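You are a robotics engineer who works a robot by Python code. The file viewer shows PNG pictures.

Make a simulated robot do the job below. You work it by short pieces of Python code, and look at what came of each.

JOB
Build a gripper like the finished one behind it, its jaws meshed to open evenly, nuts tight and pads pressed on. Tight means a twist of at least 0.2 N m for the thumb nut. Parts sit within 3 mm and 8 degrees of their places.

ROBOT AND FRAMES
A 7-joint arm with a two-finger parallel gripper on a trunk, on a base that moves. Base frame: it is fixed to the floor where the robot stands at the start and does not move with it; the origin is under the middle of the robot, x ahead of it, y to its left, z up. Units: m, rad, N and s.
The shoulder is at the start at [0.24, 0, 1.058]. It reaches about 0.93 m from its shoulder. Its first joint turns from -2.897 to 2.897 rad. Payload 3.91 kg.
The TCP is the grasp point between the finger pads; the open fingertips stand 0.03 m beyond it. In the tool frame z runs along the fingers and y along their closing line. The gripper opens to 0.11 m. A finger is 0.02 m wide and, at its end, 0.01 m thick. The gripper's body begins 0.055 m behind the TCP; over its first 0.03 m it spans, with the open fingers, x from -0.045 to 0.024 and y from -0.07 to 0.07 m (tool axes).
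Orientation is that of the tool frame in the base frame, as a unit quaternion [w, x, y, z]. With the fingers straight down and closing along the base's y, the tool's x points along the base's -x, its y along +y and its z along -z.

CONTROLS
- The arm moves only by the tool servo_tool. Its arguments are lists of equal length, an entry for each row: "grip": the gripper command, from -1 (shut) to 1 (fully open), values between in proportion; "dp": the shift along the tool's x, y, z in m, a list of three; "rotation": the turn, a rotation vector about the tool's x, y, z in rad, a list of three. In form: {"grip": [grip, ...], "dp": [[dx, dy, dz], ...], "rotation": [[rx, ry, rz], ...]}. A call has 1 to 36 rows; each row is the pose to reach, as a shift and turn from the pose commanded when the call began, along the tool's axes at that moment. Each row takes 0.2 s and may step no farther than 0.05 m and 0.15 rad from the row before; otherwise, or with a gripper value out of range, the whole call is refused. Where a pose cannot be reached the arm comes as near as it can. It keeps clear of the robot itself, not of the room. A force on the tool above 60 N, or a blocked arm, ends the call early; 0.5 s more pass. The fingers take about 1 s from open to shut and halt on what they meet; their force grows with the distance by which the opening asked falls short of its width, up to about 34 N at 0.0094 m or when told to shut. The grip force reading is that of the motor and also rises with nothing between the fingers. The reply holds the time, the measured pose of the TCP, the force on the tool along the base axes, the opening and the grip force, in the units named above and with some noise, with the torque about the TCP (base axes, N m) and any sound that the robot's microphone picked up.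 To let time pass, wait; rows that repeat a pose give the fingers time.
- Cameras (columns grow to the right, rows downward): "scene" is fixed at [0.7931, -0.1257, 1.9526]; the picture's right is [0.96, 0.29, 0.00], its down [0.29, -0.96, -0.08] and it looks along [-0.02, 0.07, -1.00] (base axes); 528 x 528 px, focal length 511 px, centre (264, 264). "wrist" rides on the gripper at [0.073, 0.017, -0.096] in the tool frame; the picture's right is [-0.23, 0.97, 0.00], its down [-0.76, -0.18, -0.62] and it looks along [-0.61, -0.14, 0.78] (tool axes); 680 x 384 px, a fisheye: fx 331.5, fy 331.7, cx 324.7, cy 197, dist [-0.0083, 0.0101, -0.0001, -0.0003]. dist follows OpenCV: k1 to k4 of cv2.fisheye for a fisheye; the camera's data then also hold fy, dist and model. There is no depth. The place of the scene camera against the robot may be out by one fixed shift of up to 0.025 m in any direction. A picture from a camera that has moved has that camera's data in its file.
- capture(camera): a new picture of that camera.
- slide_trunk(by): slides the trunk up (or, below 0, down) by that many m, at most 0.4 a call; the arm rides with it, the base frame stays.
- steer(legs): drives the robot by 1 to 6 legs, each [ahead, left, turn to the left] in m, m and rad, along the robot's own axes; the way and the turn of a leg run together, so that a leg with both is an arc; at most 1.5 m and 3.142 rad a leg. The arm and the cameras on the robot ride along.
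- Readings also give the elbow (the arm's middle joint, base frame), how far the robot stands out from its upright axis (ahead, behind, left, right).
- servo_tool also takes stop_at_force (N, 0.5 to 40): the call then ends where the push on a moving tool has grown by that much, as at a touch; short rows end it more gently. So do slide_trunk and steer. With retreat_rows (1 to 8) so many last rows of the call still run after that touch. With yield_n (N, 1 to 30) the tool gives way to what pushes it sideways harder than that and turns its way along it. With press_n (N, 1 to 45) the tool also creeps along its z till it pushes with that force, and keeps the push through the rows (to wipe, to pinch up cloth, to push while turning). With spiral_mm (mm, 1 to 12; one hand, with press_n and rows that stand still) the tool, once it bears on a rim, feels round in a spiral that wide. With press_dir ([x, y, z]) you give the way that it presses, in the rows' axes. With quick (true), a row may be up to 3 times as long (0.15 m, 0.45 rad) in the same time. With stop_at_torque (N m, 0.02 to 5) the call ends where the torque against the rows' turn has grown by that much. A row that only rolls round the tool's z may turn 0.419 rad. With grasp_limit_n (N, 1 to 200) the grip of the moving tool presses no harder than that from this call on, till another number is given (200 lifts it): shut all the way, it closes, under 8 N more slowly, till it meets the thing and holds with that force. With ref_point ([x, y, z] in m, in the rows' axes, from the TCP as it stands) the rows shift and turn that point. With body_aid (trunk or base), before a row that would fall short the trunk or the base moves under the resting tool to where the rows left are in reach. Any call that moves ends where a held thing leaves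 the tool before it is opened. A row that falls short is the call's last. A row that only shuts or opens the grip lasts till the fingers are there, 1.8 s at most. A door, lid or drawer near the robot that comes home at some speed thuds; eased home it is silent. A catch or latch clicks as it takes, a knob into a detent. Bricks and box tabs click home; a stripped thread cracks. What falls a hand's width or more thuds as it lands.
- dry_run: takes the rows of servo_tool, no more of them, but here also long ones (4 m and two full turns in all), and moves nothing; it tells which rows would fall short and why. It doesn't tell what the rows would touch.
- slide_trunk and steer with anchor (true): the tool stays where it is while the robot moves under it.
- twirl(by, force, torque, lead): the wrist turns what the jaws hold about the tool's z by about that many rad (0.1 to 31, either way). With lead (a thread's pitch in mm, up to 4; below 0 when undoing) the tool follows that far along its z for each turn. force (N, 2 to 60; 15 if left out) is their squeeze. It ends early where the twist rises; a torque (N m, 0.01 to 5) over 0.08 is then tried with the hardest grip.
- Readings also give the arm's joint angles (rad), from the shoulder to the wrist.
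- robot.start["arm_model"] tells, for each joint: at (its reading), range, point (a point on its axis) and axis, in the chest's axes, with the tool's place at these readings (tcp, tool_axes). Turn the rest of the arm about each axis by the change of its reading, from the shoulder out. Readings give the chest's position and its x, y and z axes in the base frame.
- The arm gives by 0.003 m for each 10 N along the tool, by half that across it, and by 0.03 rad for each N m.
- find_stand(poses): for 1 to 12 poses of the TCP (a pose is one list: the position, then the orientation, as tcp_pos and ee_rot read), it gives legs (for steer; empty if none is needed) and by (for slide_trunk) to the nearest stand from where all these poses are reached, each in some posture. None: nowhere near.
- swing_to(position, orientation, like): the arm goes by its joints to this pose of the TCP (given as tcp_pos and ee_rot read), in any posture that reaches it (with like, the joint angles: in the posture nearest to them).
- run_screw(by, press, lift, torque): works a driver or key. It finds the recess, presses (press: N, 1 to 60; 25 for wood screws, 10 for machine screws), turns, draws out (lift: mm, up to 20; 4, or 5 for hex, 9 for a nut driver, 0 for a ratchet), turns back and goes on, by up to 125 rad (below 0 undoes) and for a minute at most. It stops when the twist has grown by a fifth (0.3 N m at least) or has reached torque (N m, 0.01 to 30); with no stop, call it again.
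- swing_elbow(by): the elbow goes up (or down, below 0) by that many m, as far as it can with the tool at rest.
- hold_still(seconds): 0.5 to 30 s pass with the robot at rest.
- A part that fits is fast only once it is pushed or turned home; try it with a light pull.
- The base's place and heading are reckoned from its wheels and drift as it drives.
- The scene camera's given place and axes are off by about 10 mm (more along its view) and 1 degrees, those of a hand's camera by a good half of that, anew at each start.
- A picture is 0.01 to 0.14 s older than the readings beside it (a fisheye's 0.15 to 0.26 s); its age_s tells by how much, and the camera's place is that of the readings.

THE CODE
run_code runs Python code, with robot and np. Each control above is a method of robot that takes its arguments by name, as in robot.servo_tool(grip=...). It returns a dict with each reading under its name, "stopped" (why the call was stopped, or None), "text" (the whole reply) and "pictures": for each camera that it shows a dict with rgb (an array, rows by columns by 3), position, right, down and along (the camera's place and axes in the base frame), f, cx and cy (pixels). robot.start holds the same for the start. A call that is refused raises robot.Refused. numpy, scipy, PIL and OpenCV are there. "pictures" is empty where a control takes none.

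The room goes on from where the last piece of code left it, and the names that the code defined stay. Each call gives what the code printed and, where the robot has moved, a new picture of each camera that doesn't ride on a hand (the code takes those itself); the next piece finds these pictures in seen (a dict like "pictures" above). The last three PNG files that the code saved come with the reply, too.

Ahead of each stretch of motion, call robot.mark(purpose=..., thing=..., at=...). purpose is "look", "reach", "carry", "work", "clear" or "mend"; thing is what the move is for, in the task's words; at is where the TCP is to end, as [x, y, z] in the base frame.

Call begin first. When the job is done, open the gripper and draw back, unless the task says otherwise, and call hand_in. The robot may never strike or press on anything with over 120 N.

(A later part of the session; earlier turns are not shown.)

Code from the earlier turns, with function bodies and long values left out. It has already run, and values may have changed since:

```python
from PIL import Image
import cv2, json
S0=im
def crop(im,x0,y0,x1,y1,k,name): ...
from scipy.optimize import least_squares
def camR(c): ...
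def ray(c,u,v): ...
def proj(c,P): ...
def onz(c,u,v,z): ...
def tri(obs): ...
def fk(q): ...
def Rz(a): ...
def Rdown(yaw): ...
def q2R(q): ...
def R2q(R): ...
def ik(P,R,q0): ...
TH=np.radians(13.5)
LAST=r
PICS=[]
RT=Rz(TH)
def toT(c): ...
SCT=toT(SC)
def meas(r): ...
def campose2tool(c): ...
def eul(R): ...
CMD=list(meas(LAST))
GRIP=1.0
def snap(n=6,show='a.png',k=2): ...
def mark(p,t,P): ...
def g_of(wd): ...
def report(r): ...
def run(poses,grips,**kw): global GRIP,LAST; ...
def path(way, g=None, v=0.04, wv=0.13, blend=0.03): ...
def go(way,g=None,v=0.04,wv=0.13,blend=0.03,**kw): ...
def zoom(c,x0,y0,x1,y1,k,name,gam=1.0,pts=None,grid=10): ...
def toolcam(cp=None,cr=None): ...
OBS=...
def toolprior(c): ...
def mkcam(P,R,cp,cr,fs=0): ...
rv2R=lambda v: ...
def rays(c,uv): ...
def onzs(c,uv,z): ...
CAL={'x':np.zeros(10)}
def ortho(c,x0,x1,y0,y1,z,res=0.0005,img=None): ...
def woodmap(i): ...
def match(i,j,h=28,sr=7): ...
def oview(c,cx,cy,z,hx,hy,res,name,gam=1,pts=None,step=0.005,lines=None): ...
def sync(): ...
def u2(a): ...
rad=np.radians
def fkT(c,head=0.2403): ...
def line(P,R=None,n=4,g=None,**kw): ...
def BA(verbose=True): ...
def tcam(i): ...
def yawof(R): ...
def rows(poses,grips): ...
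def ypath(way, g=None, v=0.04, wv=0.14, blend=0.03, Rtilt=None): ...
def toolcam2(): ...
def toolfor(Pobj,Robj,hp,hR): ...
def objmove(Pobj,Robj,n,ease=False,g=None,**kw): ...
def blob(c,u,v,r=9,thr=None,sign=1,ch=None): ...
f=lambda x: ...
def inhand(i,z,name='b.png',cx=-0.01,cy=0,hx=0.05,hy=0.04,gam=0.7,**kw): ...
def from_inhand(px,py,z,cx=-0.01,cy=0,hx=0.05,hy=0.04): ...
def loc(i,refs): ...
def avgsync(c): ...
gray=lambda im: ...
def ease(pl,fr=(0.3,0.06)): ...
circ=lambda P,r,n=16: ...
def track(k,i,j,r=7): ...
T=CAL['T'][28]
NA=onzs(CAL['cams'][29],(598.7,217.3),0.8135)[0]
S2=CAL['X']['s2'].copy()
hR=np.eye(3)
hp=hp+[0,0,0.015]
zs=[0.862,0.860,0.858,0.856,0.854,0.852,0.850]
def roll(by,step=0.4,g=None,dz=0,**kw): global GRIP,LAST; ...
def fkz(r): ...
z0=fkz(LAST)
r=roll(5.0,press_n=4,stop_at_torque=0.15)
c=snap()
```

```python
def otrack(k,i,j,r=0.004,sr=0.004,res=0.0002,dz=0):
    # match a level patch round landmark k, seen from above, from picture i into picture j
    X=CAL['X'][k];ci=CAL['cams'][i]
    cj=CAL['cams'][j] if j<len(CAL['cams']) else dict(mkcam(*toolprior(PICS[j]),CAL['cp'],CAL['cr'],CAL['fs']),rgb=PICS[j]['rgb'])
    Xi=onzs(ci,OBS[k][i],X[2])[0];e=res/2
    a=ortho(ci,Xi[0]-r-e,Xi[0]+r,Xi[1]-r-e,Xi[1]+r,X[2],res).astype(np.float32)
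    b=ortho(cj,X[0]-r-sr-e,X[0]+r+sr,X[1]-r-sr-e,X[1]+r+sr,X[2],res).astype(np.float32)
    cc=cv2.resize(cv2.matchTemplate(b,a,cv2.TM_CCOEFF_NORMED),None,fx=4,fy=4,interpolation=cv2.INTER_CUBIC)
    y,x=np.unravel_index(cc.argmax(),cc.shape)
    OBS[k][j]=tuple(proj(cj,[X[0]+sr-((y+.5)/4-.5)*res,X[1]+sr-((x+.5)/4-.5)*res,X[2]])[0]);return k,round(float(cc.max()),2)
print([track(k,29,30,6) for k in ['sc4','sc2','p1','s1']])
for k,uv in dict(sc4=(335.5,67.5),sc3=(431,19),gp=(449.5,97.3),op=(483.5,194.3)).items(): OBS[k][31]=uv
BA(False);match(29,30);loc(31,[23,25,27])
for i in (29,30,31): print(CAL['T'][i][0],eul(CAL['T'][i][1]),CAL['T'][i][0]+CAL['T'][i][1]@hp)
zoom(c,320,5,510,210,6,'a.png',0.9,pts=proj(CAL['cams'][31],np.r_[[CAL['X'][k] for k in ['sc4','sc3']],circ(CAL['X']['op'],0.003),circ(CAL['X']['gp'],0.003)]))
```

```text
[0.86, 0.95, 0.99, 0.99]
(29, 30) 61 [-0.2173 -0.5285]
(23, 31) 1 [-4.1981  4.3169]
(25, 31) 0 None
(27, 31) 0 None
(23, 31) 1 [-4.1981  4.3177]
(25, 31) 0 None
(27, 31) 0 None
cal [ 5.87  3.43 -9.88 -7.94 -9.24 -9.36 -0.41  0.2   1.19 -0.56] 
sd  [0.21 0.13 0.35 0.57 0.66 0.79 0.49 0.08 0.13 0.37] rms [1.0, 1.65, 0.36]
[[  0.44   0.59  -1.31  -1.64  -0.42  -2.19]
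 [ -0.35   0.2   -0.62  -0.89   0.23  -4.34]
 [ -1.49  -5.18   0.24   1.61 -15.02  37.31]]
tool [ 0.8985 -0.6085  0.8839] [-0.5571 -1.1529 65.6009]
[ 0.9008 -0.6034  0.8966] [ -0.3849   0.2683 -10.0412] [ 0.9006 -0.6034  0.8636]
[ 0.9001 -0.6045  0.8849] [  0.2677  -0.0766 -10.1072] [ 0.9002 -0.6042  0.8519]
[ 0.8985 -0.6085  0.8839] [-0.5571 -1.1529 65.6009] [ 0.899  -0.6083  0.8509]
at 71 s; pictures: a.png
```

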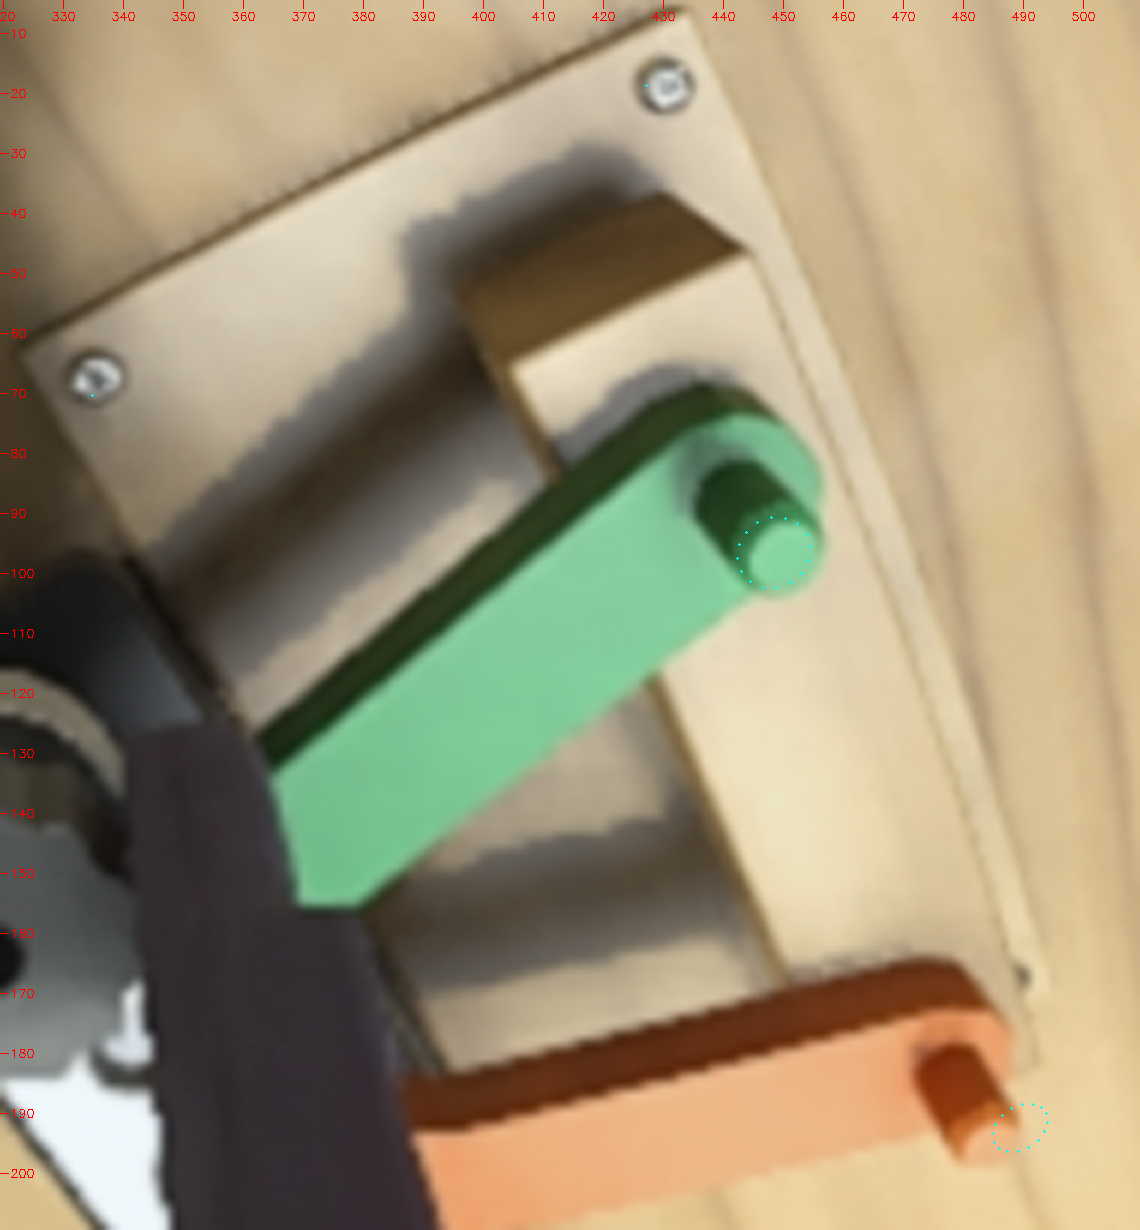

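```python
ug,uo=OBS['gp'].pop(31),OBS['op'].pop(31);u4,u3=OBS['sc4'].pop(31),OBS['sc3'].pop(31)
BA(False)
def pnp(i,obs,sig=None):
    P0,R0_=toolprior(PICS[i]);sig=np.array([1,1,1.5,3,3,5.]) if sig is None else np.array(sig)
    X=np.array([CAL['X'][k] if isinstance(k,str) else k for k,_ in obs]);U=np.array([u for _,u in obs])
    cam=lambda x:mkcam(P0+x[:3]*1e-3,rv2R(x[3:]*1e-3)@R0_,CAL['cp'],CAL['cr'],CAL['fs'])
    so=least_squares(lambda x:np.r_[x/sig,(proj(cam(x),X)-U).ravel()/0.35],np.zeros(6));x=so.x
    print('pnp',x.round(2),'res',(so.fun[6:]*.35).round(1))
    return dict(cam(x),rgb=PICS[i]['rgb']),P0+x[:3]*1e-3,rv2R(x[3:]*1e-3)@R0_
corner=onzs(CAL['cams'][23],(594.3,173.7),CAL['zt'])[0]
c31,P,R=pnp(31,[('sc4',(335.5,67.3)),('sc3',(430.3,18.7)),('sc1',(489.3,167)),(corner,(68,195.5))],[1,1,1.5,3,3,50])
print(P,eul(R),P+R@hp)
print(onzs(c31,ug,0.8493),CAL['X']['gp'],onzs(c31,uo,0.8493),CAL['X']['op'])
oview(c31,0.86,-0.565,0.8365,0.05,0.06,0.00015,'a.png',0.8)
oview(CAL['cams'][30],0.86,-0.565,0.8365,0.05,0.06,0.00015,'b.png',0.8)
oview(CAL['cams'][18],0.86,-0.565,0.8365,0.05,0.06,0.00015,'c.png',0.8)
```

```text
pnp [  0.09  -1.53   0.99  -0.69  -7.05 124.83] res [ 0.6 -1.   0.1 -0.6 -1.2  1.1  0.3  0.8]
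[ 0.9001 -0.6048  0.8846] [-0.4108 -0.6816 70.6171] [ 0.9004 -0.6047  0.8517]
[[ 0.8327 -0.5951  0.8493]] [ 0.8324 -0.5959  0.8496] [[ 0.8339 -0.5269  0.8493]] [ 0.8338 -0.5278  0.8493]
at 71 s; pictures: a.png, b.png, c.png
```

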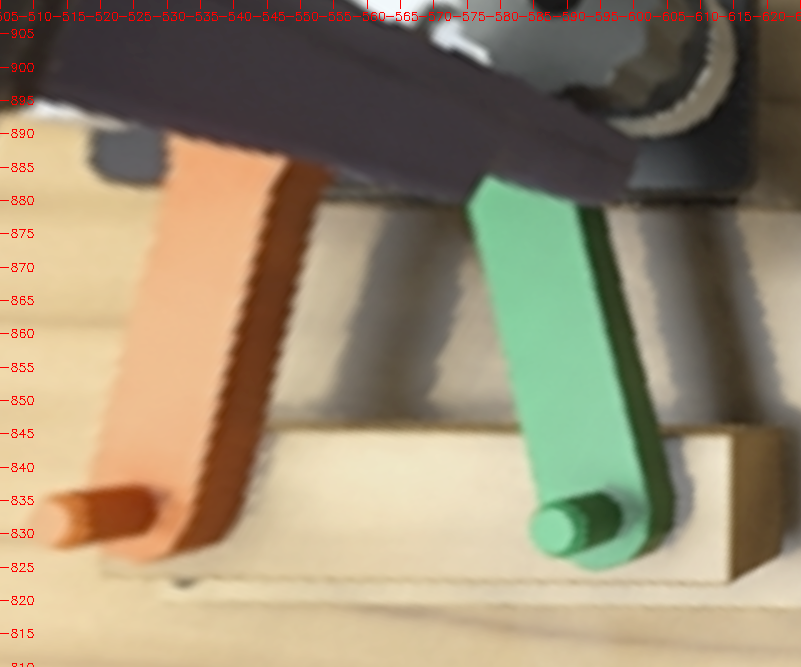

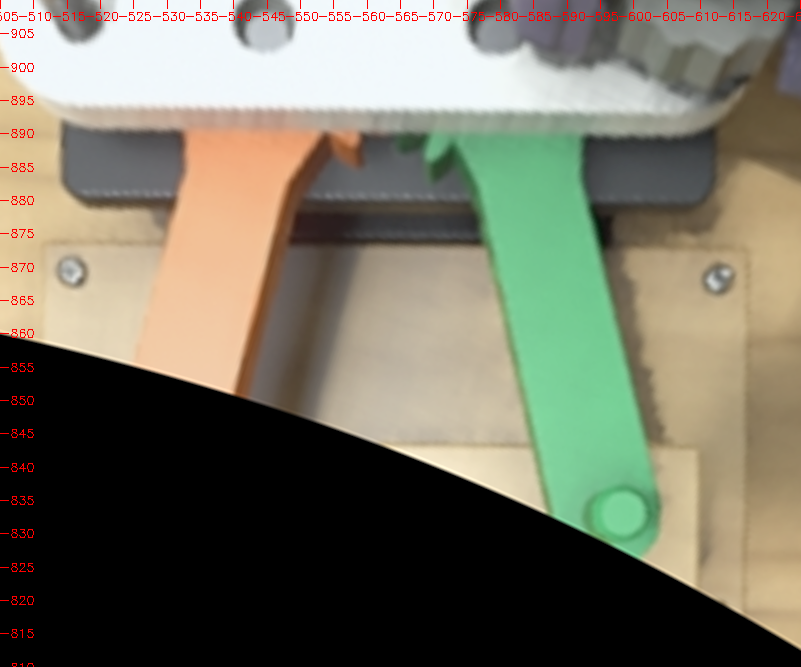

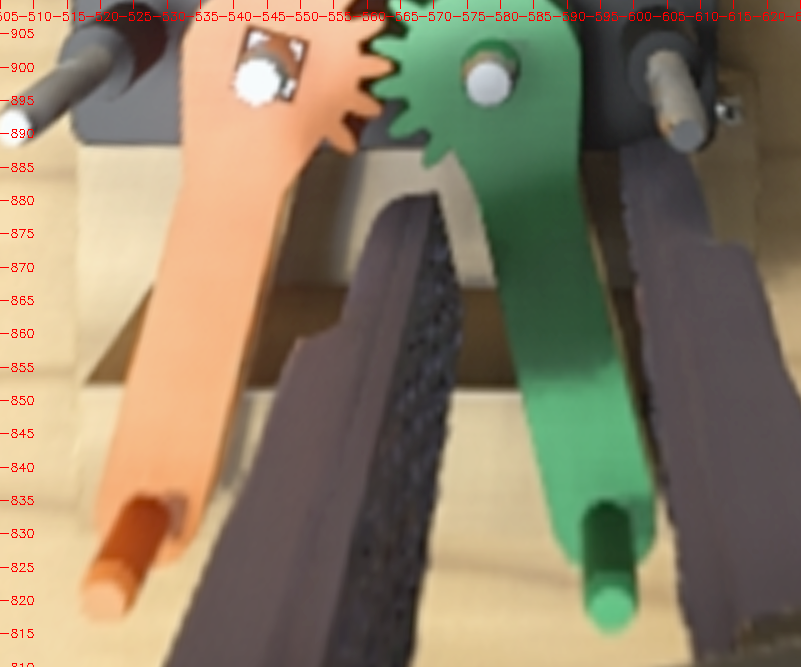

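```python
line(CMD[0]+[0,0,0.0028],n=2)
print(fkz(LAST)-z0)
```

```text
t 72.1 P [ 0.9    -0.6036  0.8852] rot [-0.16 -0.35 63.43] cmd [ 0.9    -0.6036  0.888 ] [-0.16 -0.35 63.43] F [-0.7  1.4 -2.3] M [ 0.005  0.019 -0.02 ] w 0.0246 gf 16.1 q [1.349, 1.963, -1.791, 1.874, -1.248, 1.255, 2.468] stopped None
   joints allow a turn about the tool's z of : [0.524, -5.411]
[ 0.0001 -0.0002  0.0001]
at 72 s; pictures: scene
```

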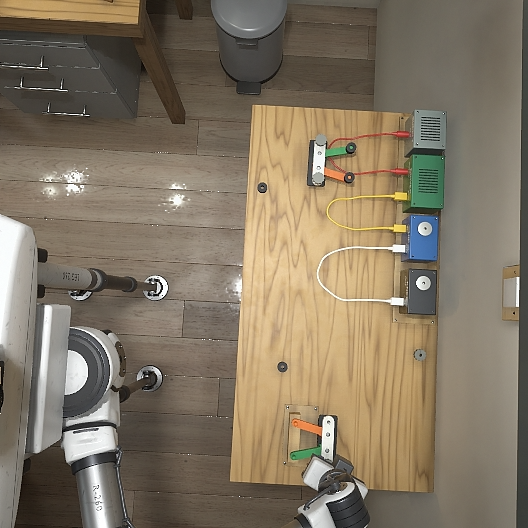

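```python
def tw(by,**kw):
    global LAST,GRIP
    r=robot.twirl(by=by,**kw);LAST=r;CMD[:]=meas(r);GRIP=g_of(r['gripper_width']);report(r);return r
r=tw(31,force=15,torque=0.3,lead=1.0)
print(r['text']);print(fkz(r)-z0)
c=snap();inhand(32,0.020,'c.png',cx=0,hx=0.03,gam=0.7)
```

```text
t 132.4 P [ 0.9008 -0.6048  0.8806] rot [ -0.56  -0.28 173.15] cmd [ 0.9008 -0.6048  0.8806] [ -0.56  -0.28 173.15] F [ 0.6  1.3 -0.4] M [0.014 0.017 0.   ] w 0.0389 gf 0.0 q [1.374, 1.791, -1.662, 1.873, -1.386, 1.414, 0.599] stopped the twist at the wrist rose to the torque asked for
   mean force : [0.19, -0.06, 0.16]
   fingers rolled : 20.001
   strokes : 9
time_s: 132.4
tcp_pos: [1.0171, -0.3778, 0.8806]
ee_rot: [-0.002, 0.998, 0.058, 0.003]
contact_force: [0.3, 1.4, -0.4]
mean force: [0.19, -0.06, 0.16]
moment: [0.01, 0.02, 0.0]
gripper_width: 0.0389
grip_force: 0.0
joint angles: [1.374, 1.791, -1.662, 1.873, -1.386, 1.414, 0.599]
elbow: [0.7264, -0.5858, 1.1347]
trunk travel left (down, up): [-0.574, 0.109]
robot x, y, heading: [0.3109, -0.341, 0.244]
stands out: [0.775, 0.34, 0.34, 0.41]
chest position: [0.4455, -0.3055, 1.0594]
chest axes: [[0.9713, 0.2377, 0.0], [-0.2377, 0.9713, 0.0], [0.0, 0.0, 1.0]]
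fingers rolled: 20.001
strokes: 9
stopped: the twist at the wrist rose to the torque asked for
[ 0.0008  0.0006 -0.0028]
pic 32 tool by cam [ 0.9004 -0.6029  0.8813] [ -0.4208  -0.1195 173.0282] age 0.244
at 132 s; pictures: scene, a.png, c.png
```

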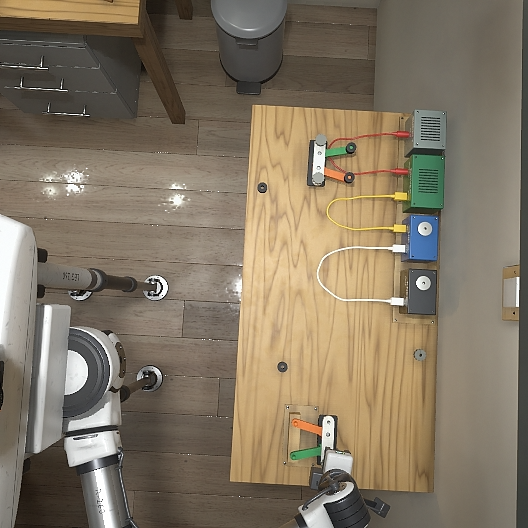

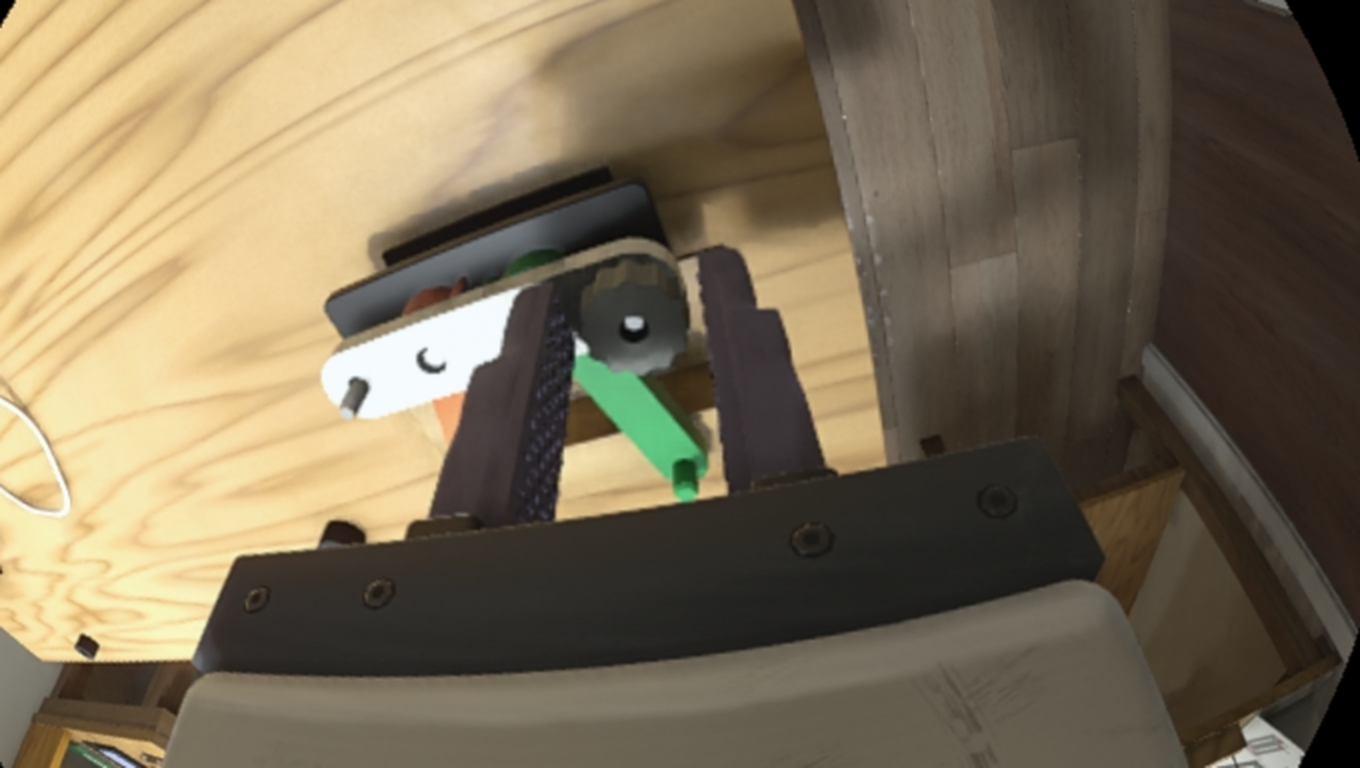

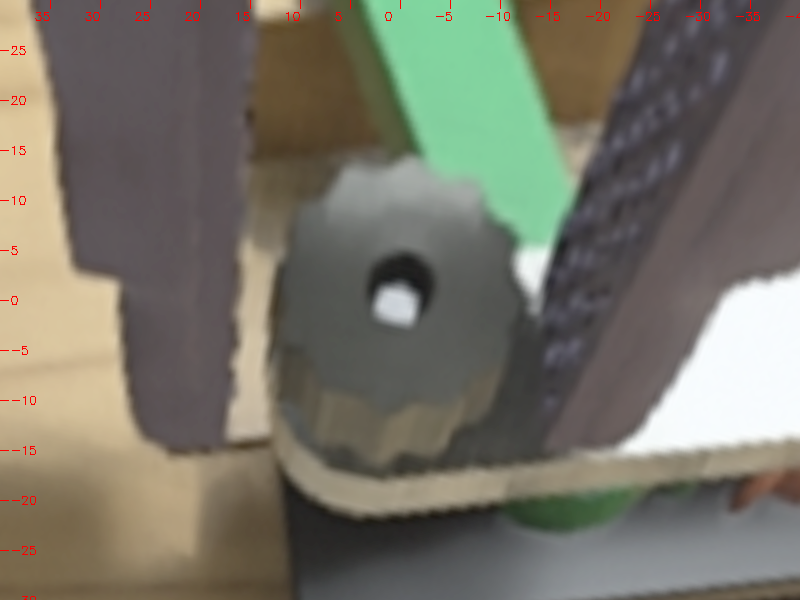

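```python
sobs=[('sc1',(270+140/8-.5,390+135/8-.5)),('sc2',(270+365/8-.5,390+149/8-.5)),('sc3',(270+117/8-.5,390+583/8-.5)),('sc4',(270+346/8-.5,390+598/8-.5)),
('nutB',(270+951/8-.5,390+604/8-.5)),('oh',(260+181/7-.5,295+165/7-.5)),('gh',(260+583/7-.5,295+374/7-.5)),('b1',(245+158/8-.5,110+143/8-.5)),('b4',(245+171/8-.5,110+432/8-.5)),('padA',(245+139/8-.5,110+621/8-.5)),('mg',(245+850/8-.5,110+300/8-.5)),('mo',(245+837/8-.5,110+540/8-.5))]
def scam(x):
    c=dict(SCT);c['position']=SCT['position']+x[:3]*1e-3;c['right'],c['down'],c['along']=(rv2R(x[3:]*1e-3)@camR(SCT)).T;return c
so=least_squares(lambda x:np.r_[x/20,(proj(scam(x),[CAL['X'][k] for k,_ in sobs])-np.array([u for _,u in sobs])).ravel()/0.3],np.zeros(6))
SCC=scam(so.x);print(so.x,(so.fun[6:]*.3).round(1))
print('wall foot',onz(SCC,936/2.5,250/2.5,0),onz(SCC,893/2.5,1310/2.5,0),onz(SCC,942/2.5,30/2.5,0))
print('wall foot by wrist',onzs(CAL['cams'][0],[(520,104),(562,100)],0))
print('table back',onz(SCC,1083/2.5,1231/2.5,0.798),corner)
print('nutA',onz(SCC,260+1123/7-.5,295+421/7-.5,0.8135),NA)
print('padB',onz(SCC,260+157/7-.5,295+503/7-.5,0.812))
print('box corner',tri([(SCC,1019/2.5,783/2.5),(CAL['cams'][11],1105/2,575/2)]),tri([(SCC,1022/2.5,674/2.5),(CAL['cams'][11],1284/2,475/2)]))
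for yaw in (0,-15,-30):
    P=RT@np.r_[NA[:2],0.833];Pc=Rz(-0.2403)@(P-np.array([0.446,-0.306,1.059]))
    q,e=ik(Pc,Rz(TH-0.2403)@Rdown(rad(yaw)),np.array([0.8,1.6,-1.65,1.3,-1.5,1.5,-2.]))
    print(yaw,q,e,[RT.T@(Rz(0.2403)@p_+np.array([0.446,-0.306,1.059])) for p_ in fk(q)[2][3:]])
zoom(S0,380,240,528,400,7,'a.png')
zoom(seen['scene'],280,430,410,528,8,'b.png')
```

```text
[ 16.6654  16.5382 -13.3958   7.9192   1.3371  -8.978 ] [ 0.1  0.2  0.1  0.1  0.   0.1 -0.1 -0.2 -0.2 -0.   0.2  0.1 -0.  -0.1  0.   0.3  0.   0.   0.  -0.5  0.1  0.  -0.3 -0.1]
wall foot [1.1508 0.5391 0.    ] [ 1.1325 -1.0593  0.    ] [1.1502 0.9004 0.    ]
wall foot by wrist [[1.1491 0.6827 0.    ]
 [1.1527 0.9277 0.    ]]
table back [ 1.1403 -0.6699  0.798 ] [ 1.1413 -0.6683  0.7987]
nutA [ 1.1011 -0.3763  0.8135] [ 1.1014 -0.3763  0.8135]
padB [ 0.8023 -0.4155  0.812 ]
box corner (array([ 1.0484, -0.282 ,  0.8872]), [6.75, 6.75]) (array([ 1.0551, -0.1968,  0.8752]), [0.68, 0.68])
0 [ 0.5466  1.5861 -1.6537  1.1658 -1.5241  1.5006 -2.52  ] 5.186109573132816e-05 [array([ 0.7888, -0.5568,  1.0616]), array([ 0.9029, -0.5185,  1.0552]), array([ 1.1013, -0.3762,  1.038 ]), array([ 1.1014, -0.3763,  0.968 ])]
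-15 [ 0.5464  1.5878 -1.6562  1.1657 -1.5216  1.4989 -2.2583] 3.5407242068362495e-05 [array([ 0.7888, -0.5567,  1.0621]), array([ 0.9029, -0.5184,  1.0556]), array([ 1.1013, -0.3762,  1.038 ]), array([ 1.1014, -0.3763,  0.968 ])]
-30 [ 0.5462  1.5896 -1.659   1.1657 -1.5188  1.4971 -1.9966] 2.24048945568965e-05 [array([ 0.7888, -0.5567,  1.0627]), array([ 0.9029, -0.5184,  1.056 ]), array([ 1.1013, -0.3762,  1.038 ]), array([ 1.1014, -0.3763,  0.968 ])]
at 132 s; pictures: a.png, b.png
```

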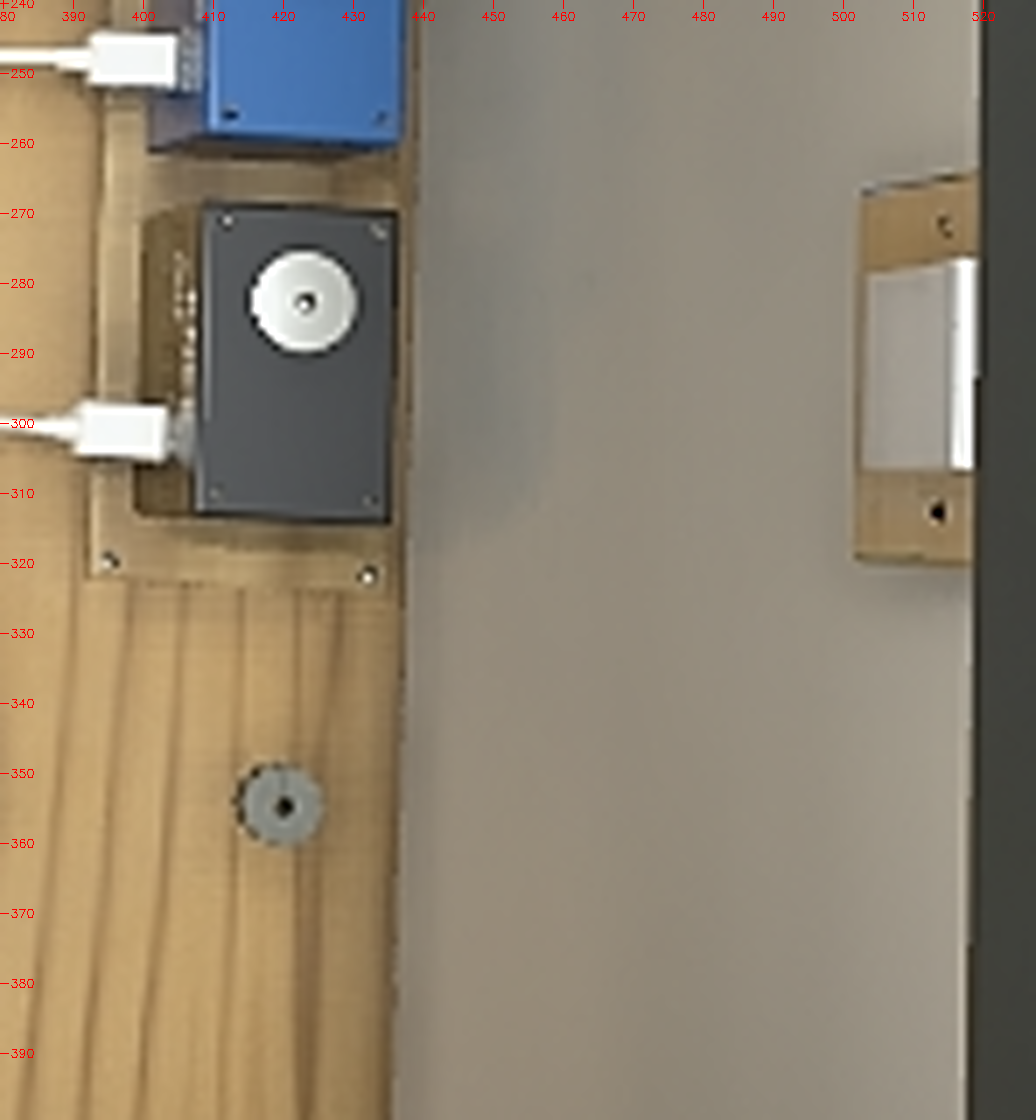

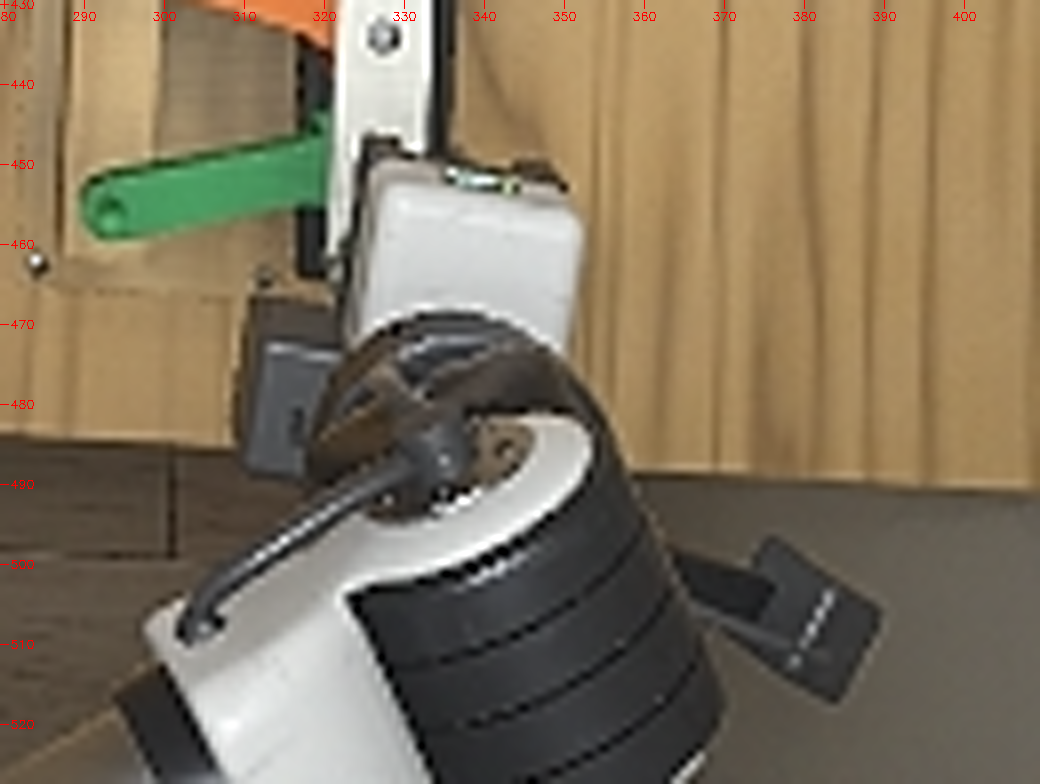

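```python
a=[oview(CAL['cams'][i],NA[0],NA[1],0.8135,0.02,0.02,0.00007,None,0.8) for i in (29,30)]
Image.fromarray(np.hstack(a)).save('a.png')
def lobes(c,ctr,z):
    th=np.arange(360)*np.pi/180;out=[]
    for r_ in (0.0118,0.0123,0.0128):
        uv=proj(c,np.c_[ctr[0]+r_*np.cos(th),ctr[1]+r_*np.sin(th),z+0*th]).astype(np.float32)
        v=cv2.remap(c['rgb'][...,2].astype(np.float32),uv[:,:1],uv[:,1:],cv2.INTER_CUBIC).ravel()
        zc=(v*np.exp(12j*th)).mean();out.append((round(float(np.degrees(np.angle(zc))/12),1),round(float(abs(zc)),1)))
    return out
print(lobes(CAL['cams'][29],NA,0.8135),lobes(CAL['cams'][30],NA,0.8135),lobes(CAL['cams'][25],CAL['X']['nutB'],0.8137))
```

```text
[(-1.7, 3.9), (-1.7, 4.6), (-1.7, 4.5)] [(-1.3, 3.3), (-1.7, 3.7), (-2.3, 3.6)] [(-8.0, 5.5), (-8.1, 6.0), (-8.1, 4.7)]
at 132 s; pictures: a.png
```

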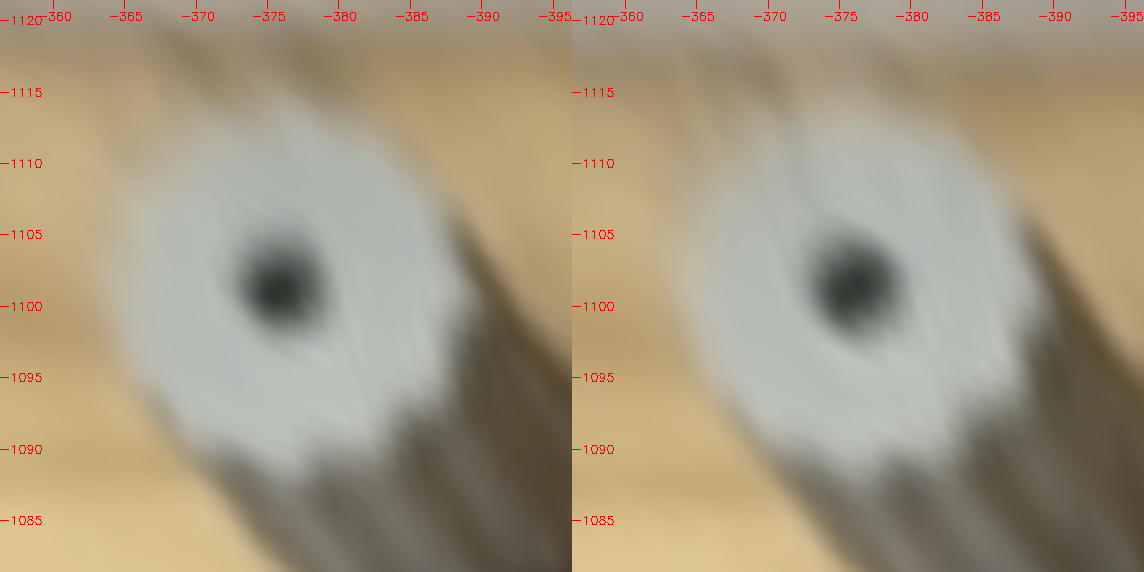

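```python
avgsync(c)
ya2=rad(-16.7);tilt=rad(16)
RA=Rdown(ya2)@rv2R([0,-tilt,0]);print('tool z',RA[:,2])
GA=np.r_[NA[:2],0.808]-RA[:,2]*0.026;print(GA)
H=GA-RA[:,2]*0.02
turn=(ya2-yawof(CMD[1]))%(2*np.pi)
po,gr=ypath([(CMD[0]+[0,0,0.03],0),(np.r_[CMD[0][:2]*0.8+H[:2]*0.2,0.92],turn*0.25),(H-RA[:,2]*0.05,turn),(H,turn)],v=0.025,wv=0.14,blend=0.025)
n=len(po);po=[(P,R@rv2R([0,-tilt*np.clip((i-3)/(n-9),0,1),0])) for i,(P,R) in enumerate(po)]
gr=[GRIP]*2+[g_of(0.044)]*(n-2)
po,gr=ease((po,gr))
hull=np.array([[x,y,z] for x in(-0.026,0.026) for y in(-0.07,0.07) for z in(-0.055,-0.11)]+[[-0.05,y,z] for y in(-0.025,0.025) for z in(-0.055,-0.11)]+[[0.11,0.045,-0.11],[0.11,-0.005,-0.11]])
print(len(po),'max x',max((P+hull@R.T)[:,0].max() for P,R in po),'wrist',max((P-R[:,2]*0.205)[0] for P,R in po)+0.065)
print(robot.dry_run(**rows(po,gr))['text'])
```

```text
tool z [ 0.264  -0.0792 -0.9613]
[ 1.0945 -0.3742  0.833 ]
28 max x 1.1279676517233883 wrist 1.100145985963821
every row is in reach
at 132 s; pictures: scene
```

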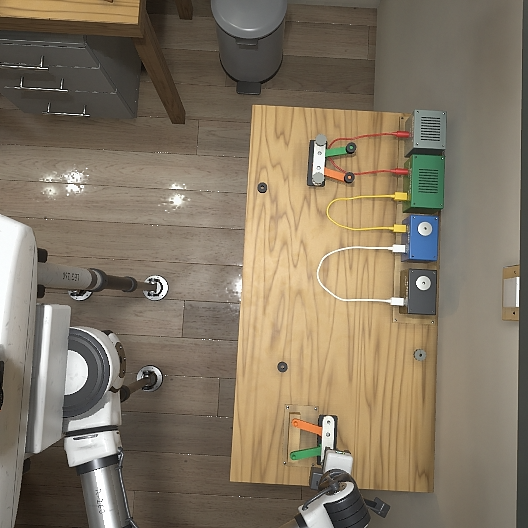

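```python
tilt=rad(19);RA=Rdown(ya2)@rv2R([0,-tilt,0])
GA=np.r_[NA[:2],0.808]-RA[:,2]*0.0262;H=GA-RA[:,2]*0.02
po,gr=ypath([(CMD[0]+[0,0,0.03],0),(np.r_[CMD[0][:2]*0.8+H[:2]*0.2,0.92],turn*0.25),(H-RA[:,2]*0.05,turn),(H,turn)],v=0.025,wv=0.14,blend=0.025)
n=len(po);po=[(P,R@rv2R([0,-tilt*np.clip((i-3)/(n-9),0,1),0])) for i,(P,R) in enumerate(po)]
gr=[GRIP]*2+[g_of(0.044)]*(n-2)
po,gr=ease((po,gr))
print(max((P+hull@R.T)[:,0].max() for P,R in po),(GA+hull@RA.T)[:,0].max())
mark('reach','second thumb nut',H)
run(po,gr)
c=snap()
```

```text
1.122321019628575 1.1285577496674617
t 138.4 P [ 1.088  -0.3715  0.8545] rot [ -2.74 -19.23 -16.37] cmd [ 1.087  -0.372   0.8517] [ -2.77 -18.86 -16.55] F [ 0.9 -0.6  0. ] M [ 0.017 -0.014  0.   ] w 0.0436 gf 0.1 q [0.686, 1.688, -1.719, 1.555, -1.766, 1.295, -1.93] stopped None
   joints allow a turn about the tool's z of : [5.411, -1.047]
pic 33 tool by cam [ 1.0884 -0.3724  0.8547] [ -2.5709 -19.2509 -16.4615] age 0.239
at 138 s; pictures: scene, a.png
```

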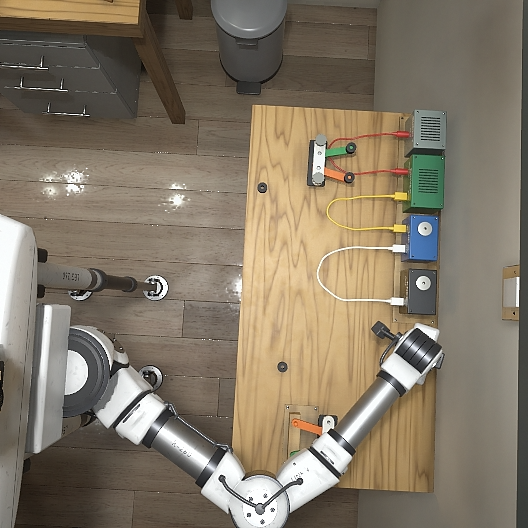

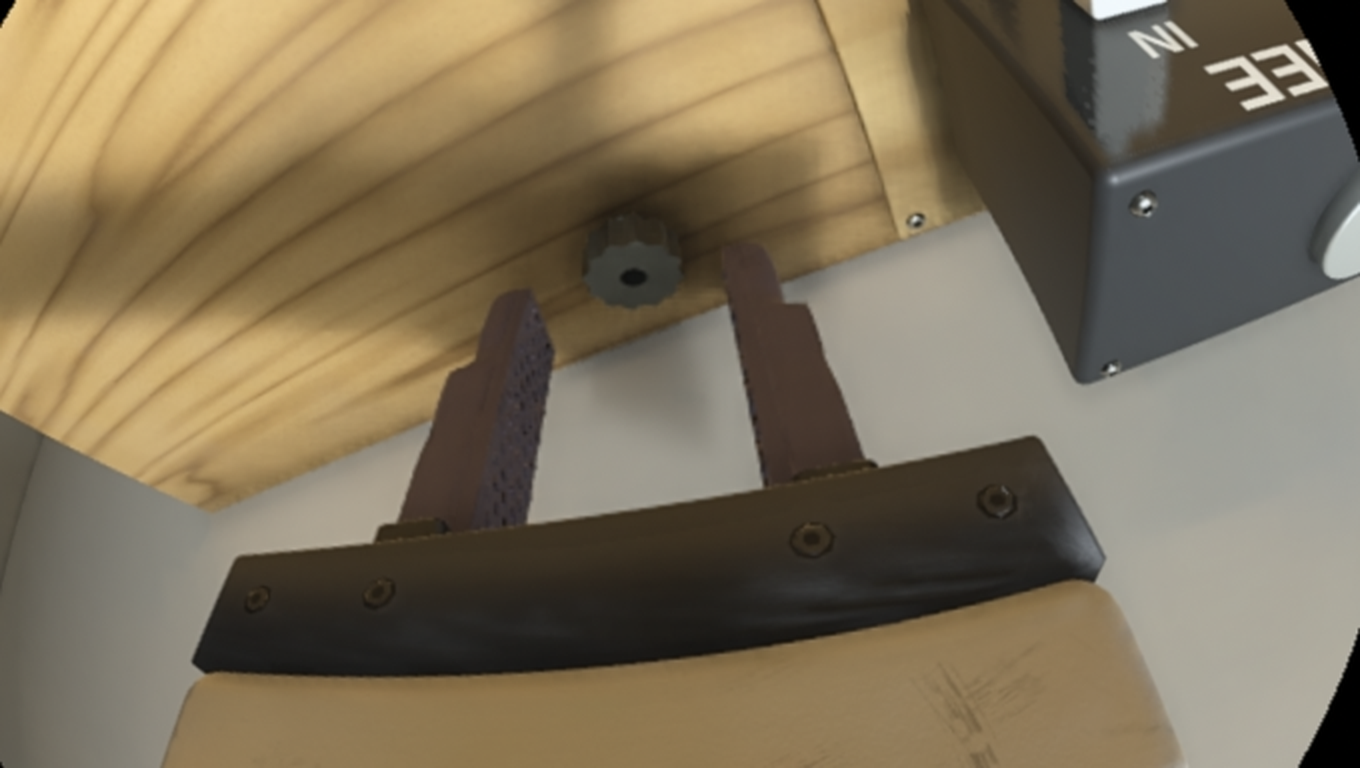

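```python
OBS['nutA']={29:(598.7,217.3),33:blob(c,316.3,138.3,thr=50,sign=-1,ch=gray)[0]};print(OBS['nutA'])
loc(33,[29,30,11,2])
print(CAL['X']['nutA'])
print('screw',tri([(SCC,410,310),(CAL['cams'][33],571.5,102)]),'corner',onzs(CAL['cams'][33],[(553,89),(540,190)],0.875))
body=np.array([[x,0.07,z] for x in(-0.026,0.026) for z in(-0.055,-0.085)]+[[0.11,0.05,-0.09],[0.06,0.05,-0.085]])
print(GA+body@RA.T)
print(lobes(CAL['cams'][33],CAL['X']['nutA'],0.8135))
oview(CAL['cams'][33],NA[0],NA[1],0.8135,0.02,0.02,0.00007,'a.png',0.5)
```

```text
{29: (598.7, 217.3), 33: (np.float64(316.54), np.float64(138.46))}
(29, 33) 21 [-0.0752 -0.53  ]
(30, 33) 17 [-0.0815 -0.5553]
(11, 33) 5 [ 0.0237 -0.2233]
(2, 33) 9 [ 0.0247 -0.2594]
(29, 33) 23 [ 0.0006 -0.09  ]
(30, 33) 20 [-0.004  -0.1103]
(11, 33) 5 [0.0069 0.2447]
(2, 33) 9 [-0.0134  0.1246]
cal [ 5.47  3.49 -9.49 -8.57 -8.6  -7.1  -0.34  0.16  1.05 -1.24] 
sd  [0.21 0.13 0.34 0.56 0.66 0.79 0.49 0.08 0.13 0.37] rms [0.98, 0.72, 0.35]
[[-0.    0.    0.   -0.    0.   -0.  ]
 [-0.    0.    0.   -0.   -0.   -0.  ]
 [-0.55 -0.12 -0.45 -0.07  0.68  1.31]]
tool [ 1.0877 -0.3721  0.8541] [ -2.6529 -19.2033 -16.3377]
[ 1.1016 -0.3762  0.8138]
screw (array([ 1.0596, -0.2813,  0.8768]), [0.19, 0.19]) corner [[ 1.0543 -0.2868  0.875 ]
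 [ 1.1096 -0.2873  0.875 ]]
[[ 1.1198 -0.3087  0.8932]
 [ 1.1104 -0.3059  0.9216]
 [ 1.0727 -0.2946  0.8763]
 [ 1.0633 -0.2918  0.9047]
 [ 0.9799 -0.2877  0.8821]
 [ 1.0268 -0.3017  0.8936]]
[(-1.1, 1.7), (-1.4, 2.1), (-1.9, 1.6)]
at 138 s; pictures: a.png
```

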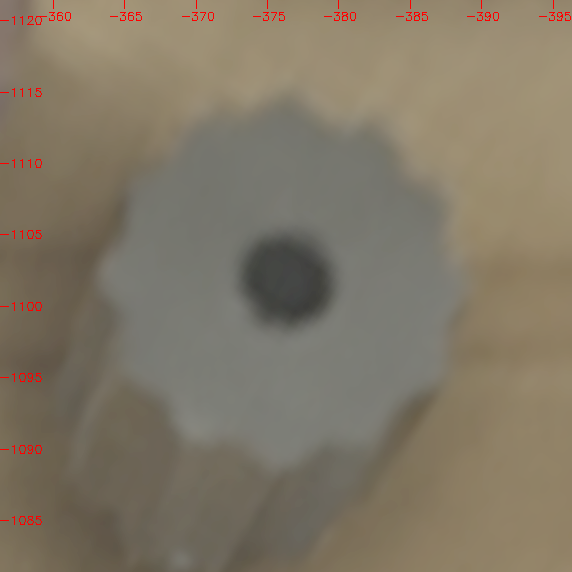

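```python
sync();NA=CAL['X']['nutA'].copy()
GA=np.r_[NA[:2],0.808]-RA[:,2]*0.0262
mark('reach','second thumb nut',GA)
r=line(GA,RA,n=3,g=g_of(0.036),stop_at_force=3)
if not r['stopped']:
    line(GA,RA,n=1,g=-1,grasp_limit_n=18)
c=snap()
```

```text
t 139.7 P [ 1.0922 -0.373   0.8313] rot [ -2.9  -18.62 -16.72] cmd [ 1.0934 -0.3737  0.8328] [ -2.77 -18.86 -16.55] F [-0.5 -0.7 -0.1] M [0.012 0.007 0.02 ] w 0.0356 gf 0.0 q [0.67, 1.658, -1.747, 1.522, -1.785, 1.274, -1.93] stopped None
   joints allow a turn about the tool's z of : [5.411, -1.047]
t 140.8 P [ 1.0922 -0.373   0.8313] rot [ -3.02 -18.61 -16.83] cmd [ 1.0934 -0.3737  0.8328] [ -2.77 -18.86 -16.55] F [-1.1  0.6  0. ] M [-0.051  0.002  0.01 ] w 0.0247 gf 16.6 q [0.668, 1.658, -1.747, 1.522, -1.785, 1.274, -1.93] stopped None
   mean force : [0.08, 0.36, 0.03]
   joints allow a turn about the tool's z of : [5.411, -1.047]
pic 34 tool by cam [ 1.0929 -0.3719  0.8306] [ -2.9064 -18.5716 -16.8181] age 0.238
at 141 s; pictures: scene, a.png
```

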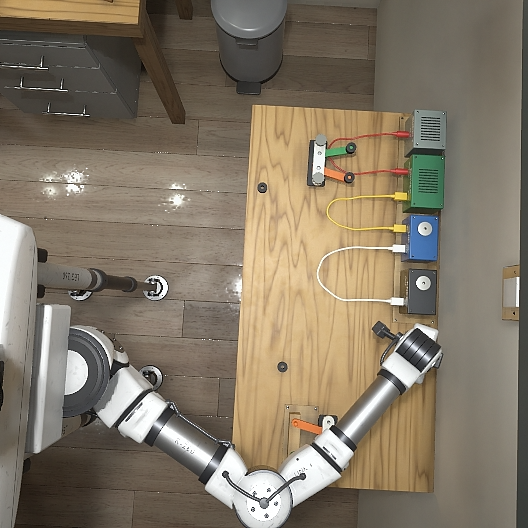

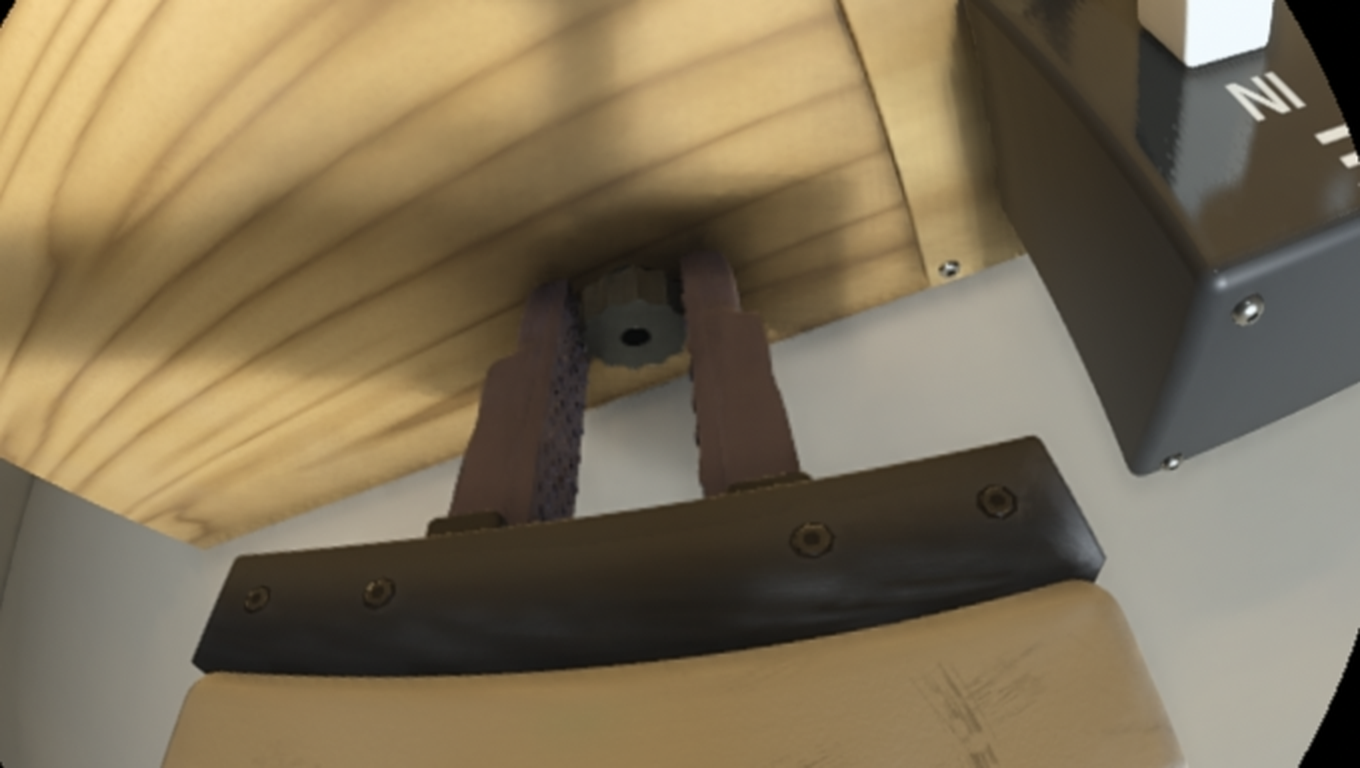

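```python
loc(34,[33,29]);sync()
uvn=blob(c,317.5,168,thr=42,sign=-1,ch=gray);print(uvn)
top=onzs(CAL['cams'][34],uvn[0],0.8138)[0];print(top,NA)
hR=CMD[1].T@Rdown(ya2);hp=CMD[1].T@(top-[0,0,0.015]-CMD[0]);print(hp)
S1=CAL['X']['s1'].copy()
H,RH=toolfor(S1+[0,0,0.007],Rdown(ya2),hp,hR)
pl=ease(path([(CMD[0]+[-0.012,-0.004,0.03],RH),(H+[0.035,0.025,0.014],RH),(H+[0,0,0.011],RH),(H,RH)],v=0.028,blend=0.025))
mark('carry','second thumb nut',H)
run(*pl)
c=snap()
print(blob(c,317.5,168,thr=42,sign=-1,ch=gray))
zoom(PICS[34],280,120,355,195,8,'b.png',0.5);zoom(c,280,120,355,195,8,'c.png',0.5)
```

```text
(33, 34) 46 [ 0.0453 -1.8895]
(29, 34) 20 [-0.0344 -1.6854]
(33, 34) 58 [0.003  0.1486]
(29, 34) 20 [-0.0021  0.0481]
cal [ 5.46  3.48 -9.48 -8.58 -8.59 -7.18 -0.36  0.16  1.05 -1.3 ] 
sd  [0.2  0.13 0.33 0.56 0.65 0.78 0.49 0.08 0.12 0.36] rms [0.98, 0.72, 0.35]
[[ 0.    0.    0.   -0.    0.    0.  ]
 [-0.49  0.27 -0.46 -0.16  1.95  1.35]
 [-0.11 -1.04  0.46  0.09 -1.12 -0.32]]
tool [ 1.0924 -0.3735  0.8314] [ -2.9504 -18.6524 -16.8465]
((np.float64(317.38), np.float64(168.16)), np.float64(13.0))
[ 1.1013 -0.3764  0.8138] [ 1.1016 -0.3762  0.8138]
[ 0.0017 -0.0001  0.0339]
t 143.9 P [ 0.8937 -0.5184  0.8979] rot [ -3.   -18.5  -16.83] cmd [ 0.8924 -0.5173  0.8974] [ -2.95 -18.65 -16.85] F [-1.2 -0.1 -0.6] M [ 0.037 -0.019 -0.03 ] w 0.0247 gf 16.2 q [1.384, 1.796, -1.585, 2.224, -1.707, 1.295, -1.951] stopped None
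   joints allow a turn about the tool's z of : [5.061, -1.047]
pic 35 tool by cam [ 0.894  -0.519   0.8975] [ -2.7906 -18.6001 -16.895 ] age 0.222
((np.float64(318.94), np.float64(165.94)), np.float64(15.3))
at 144 s; pictures: scene, a.png, b.png, c.png
```

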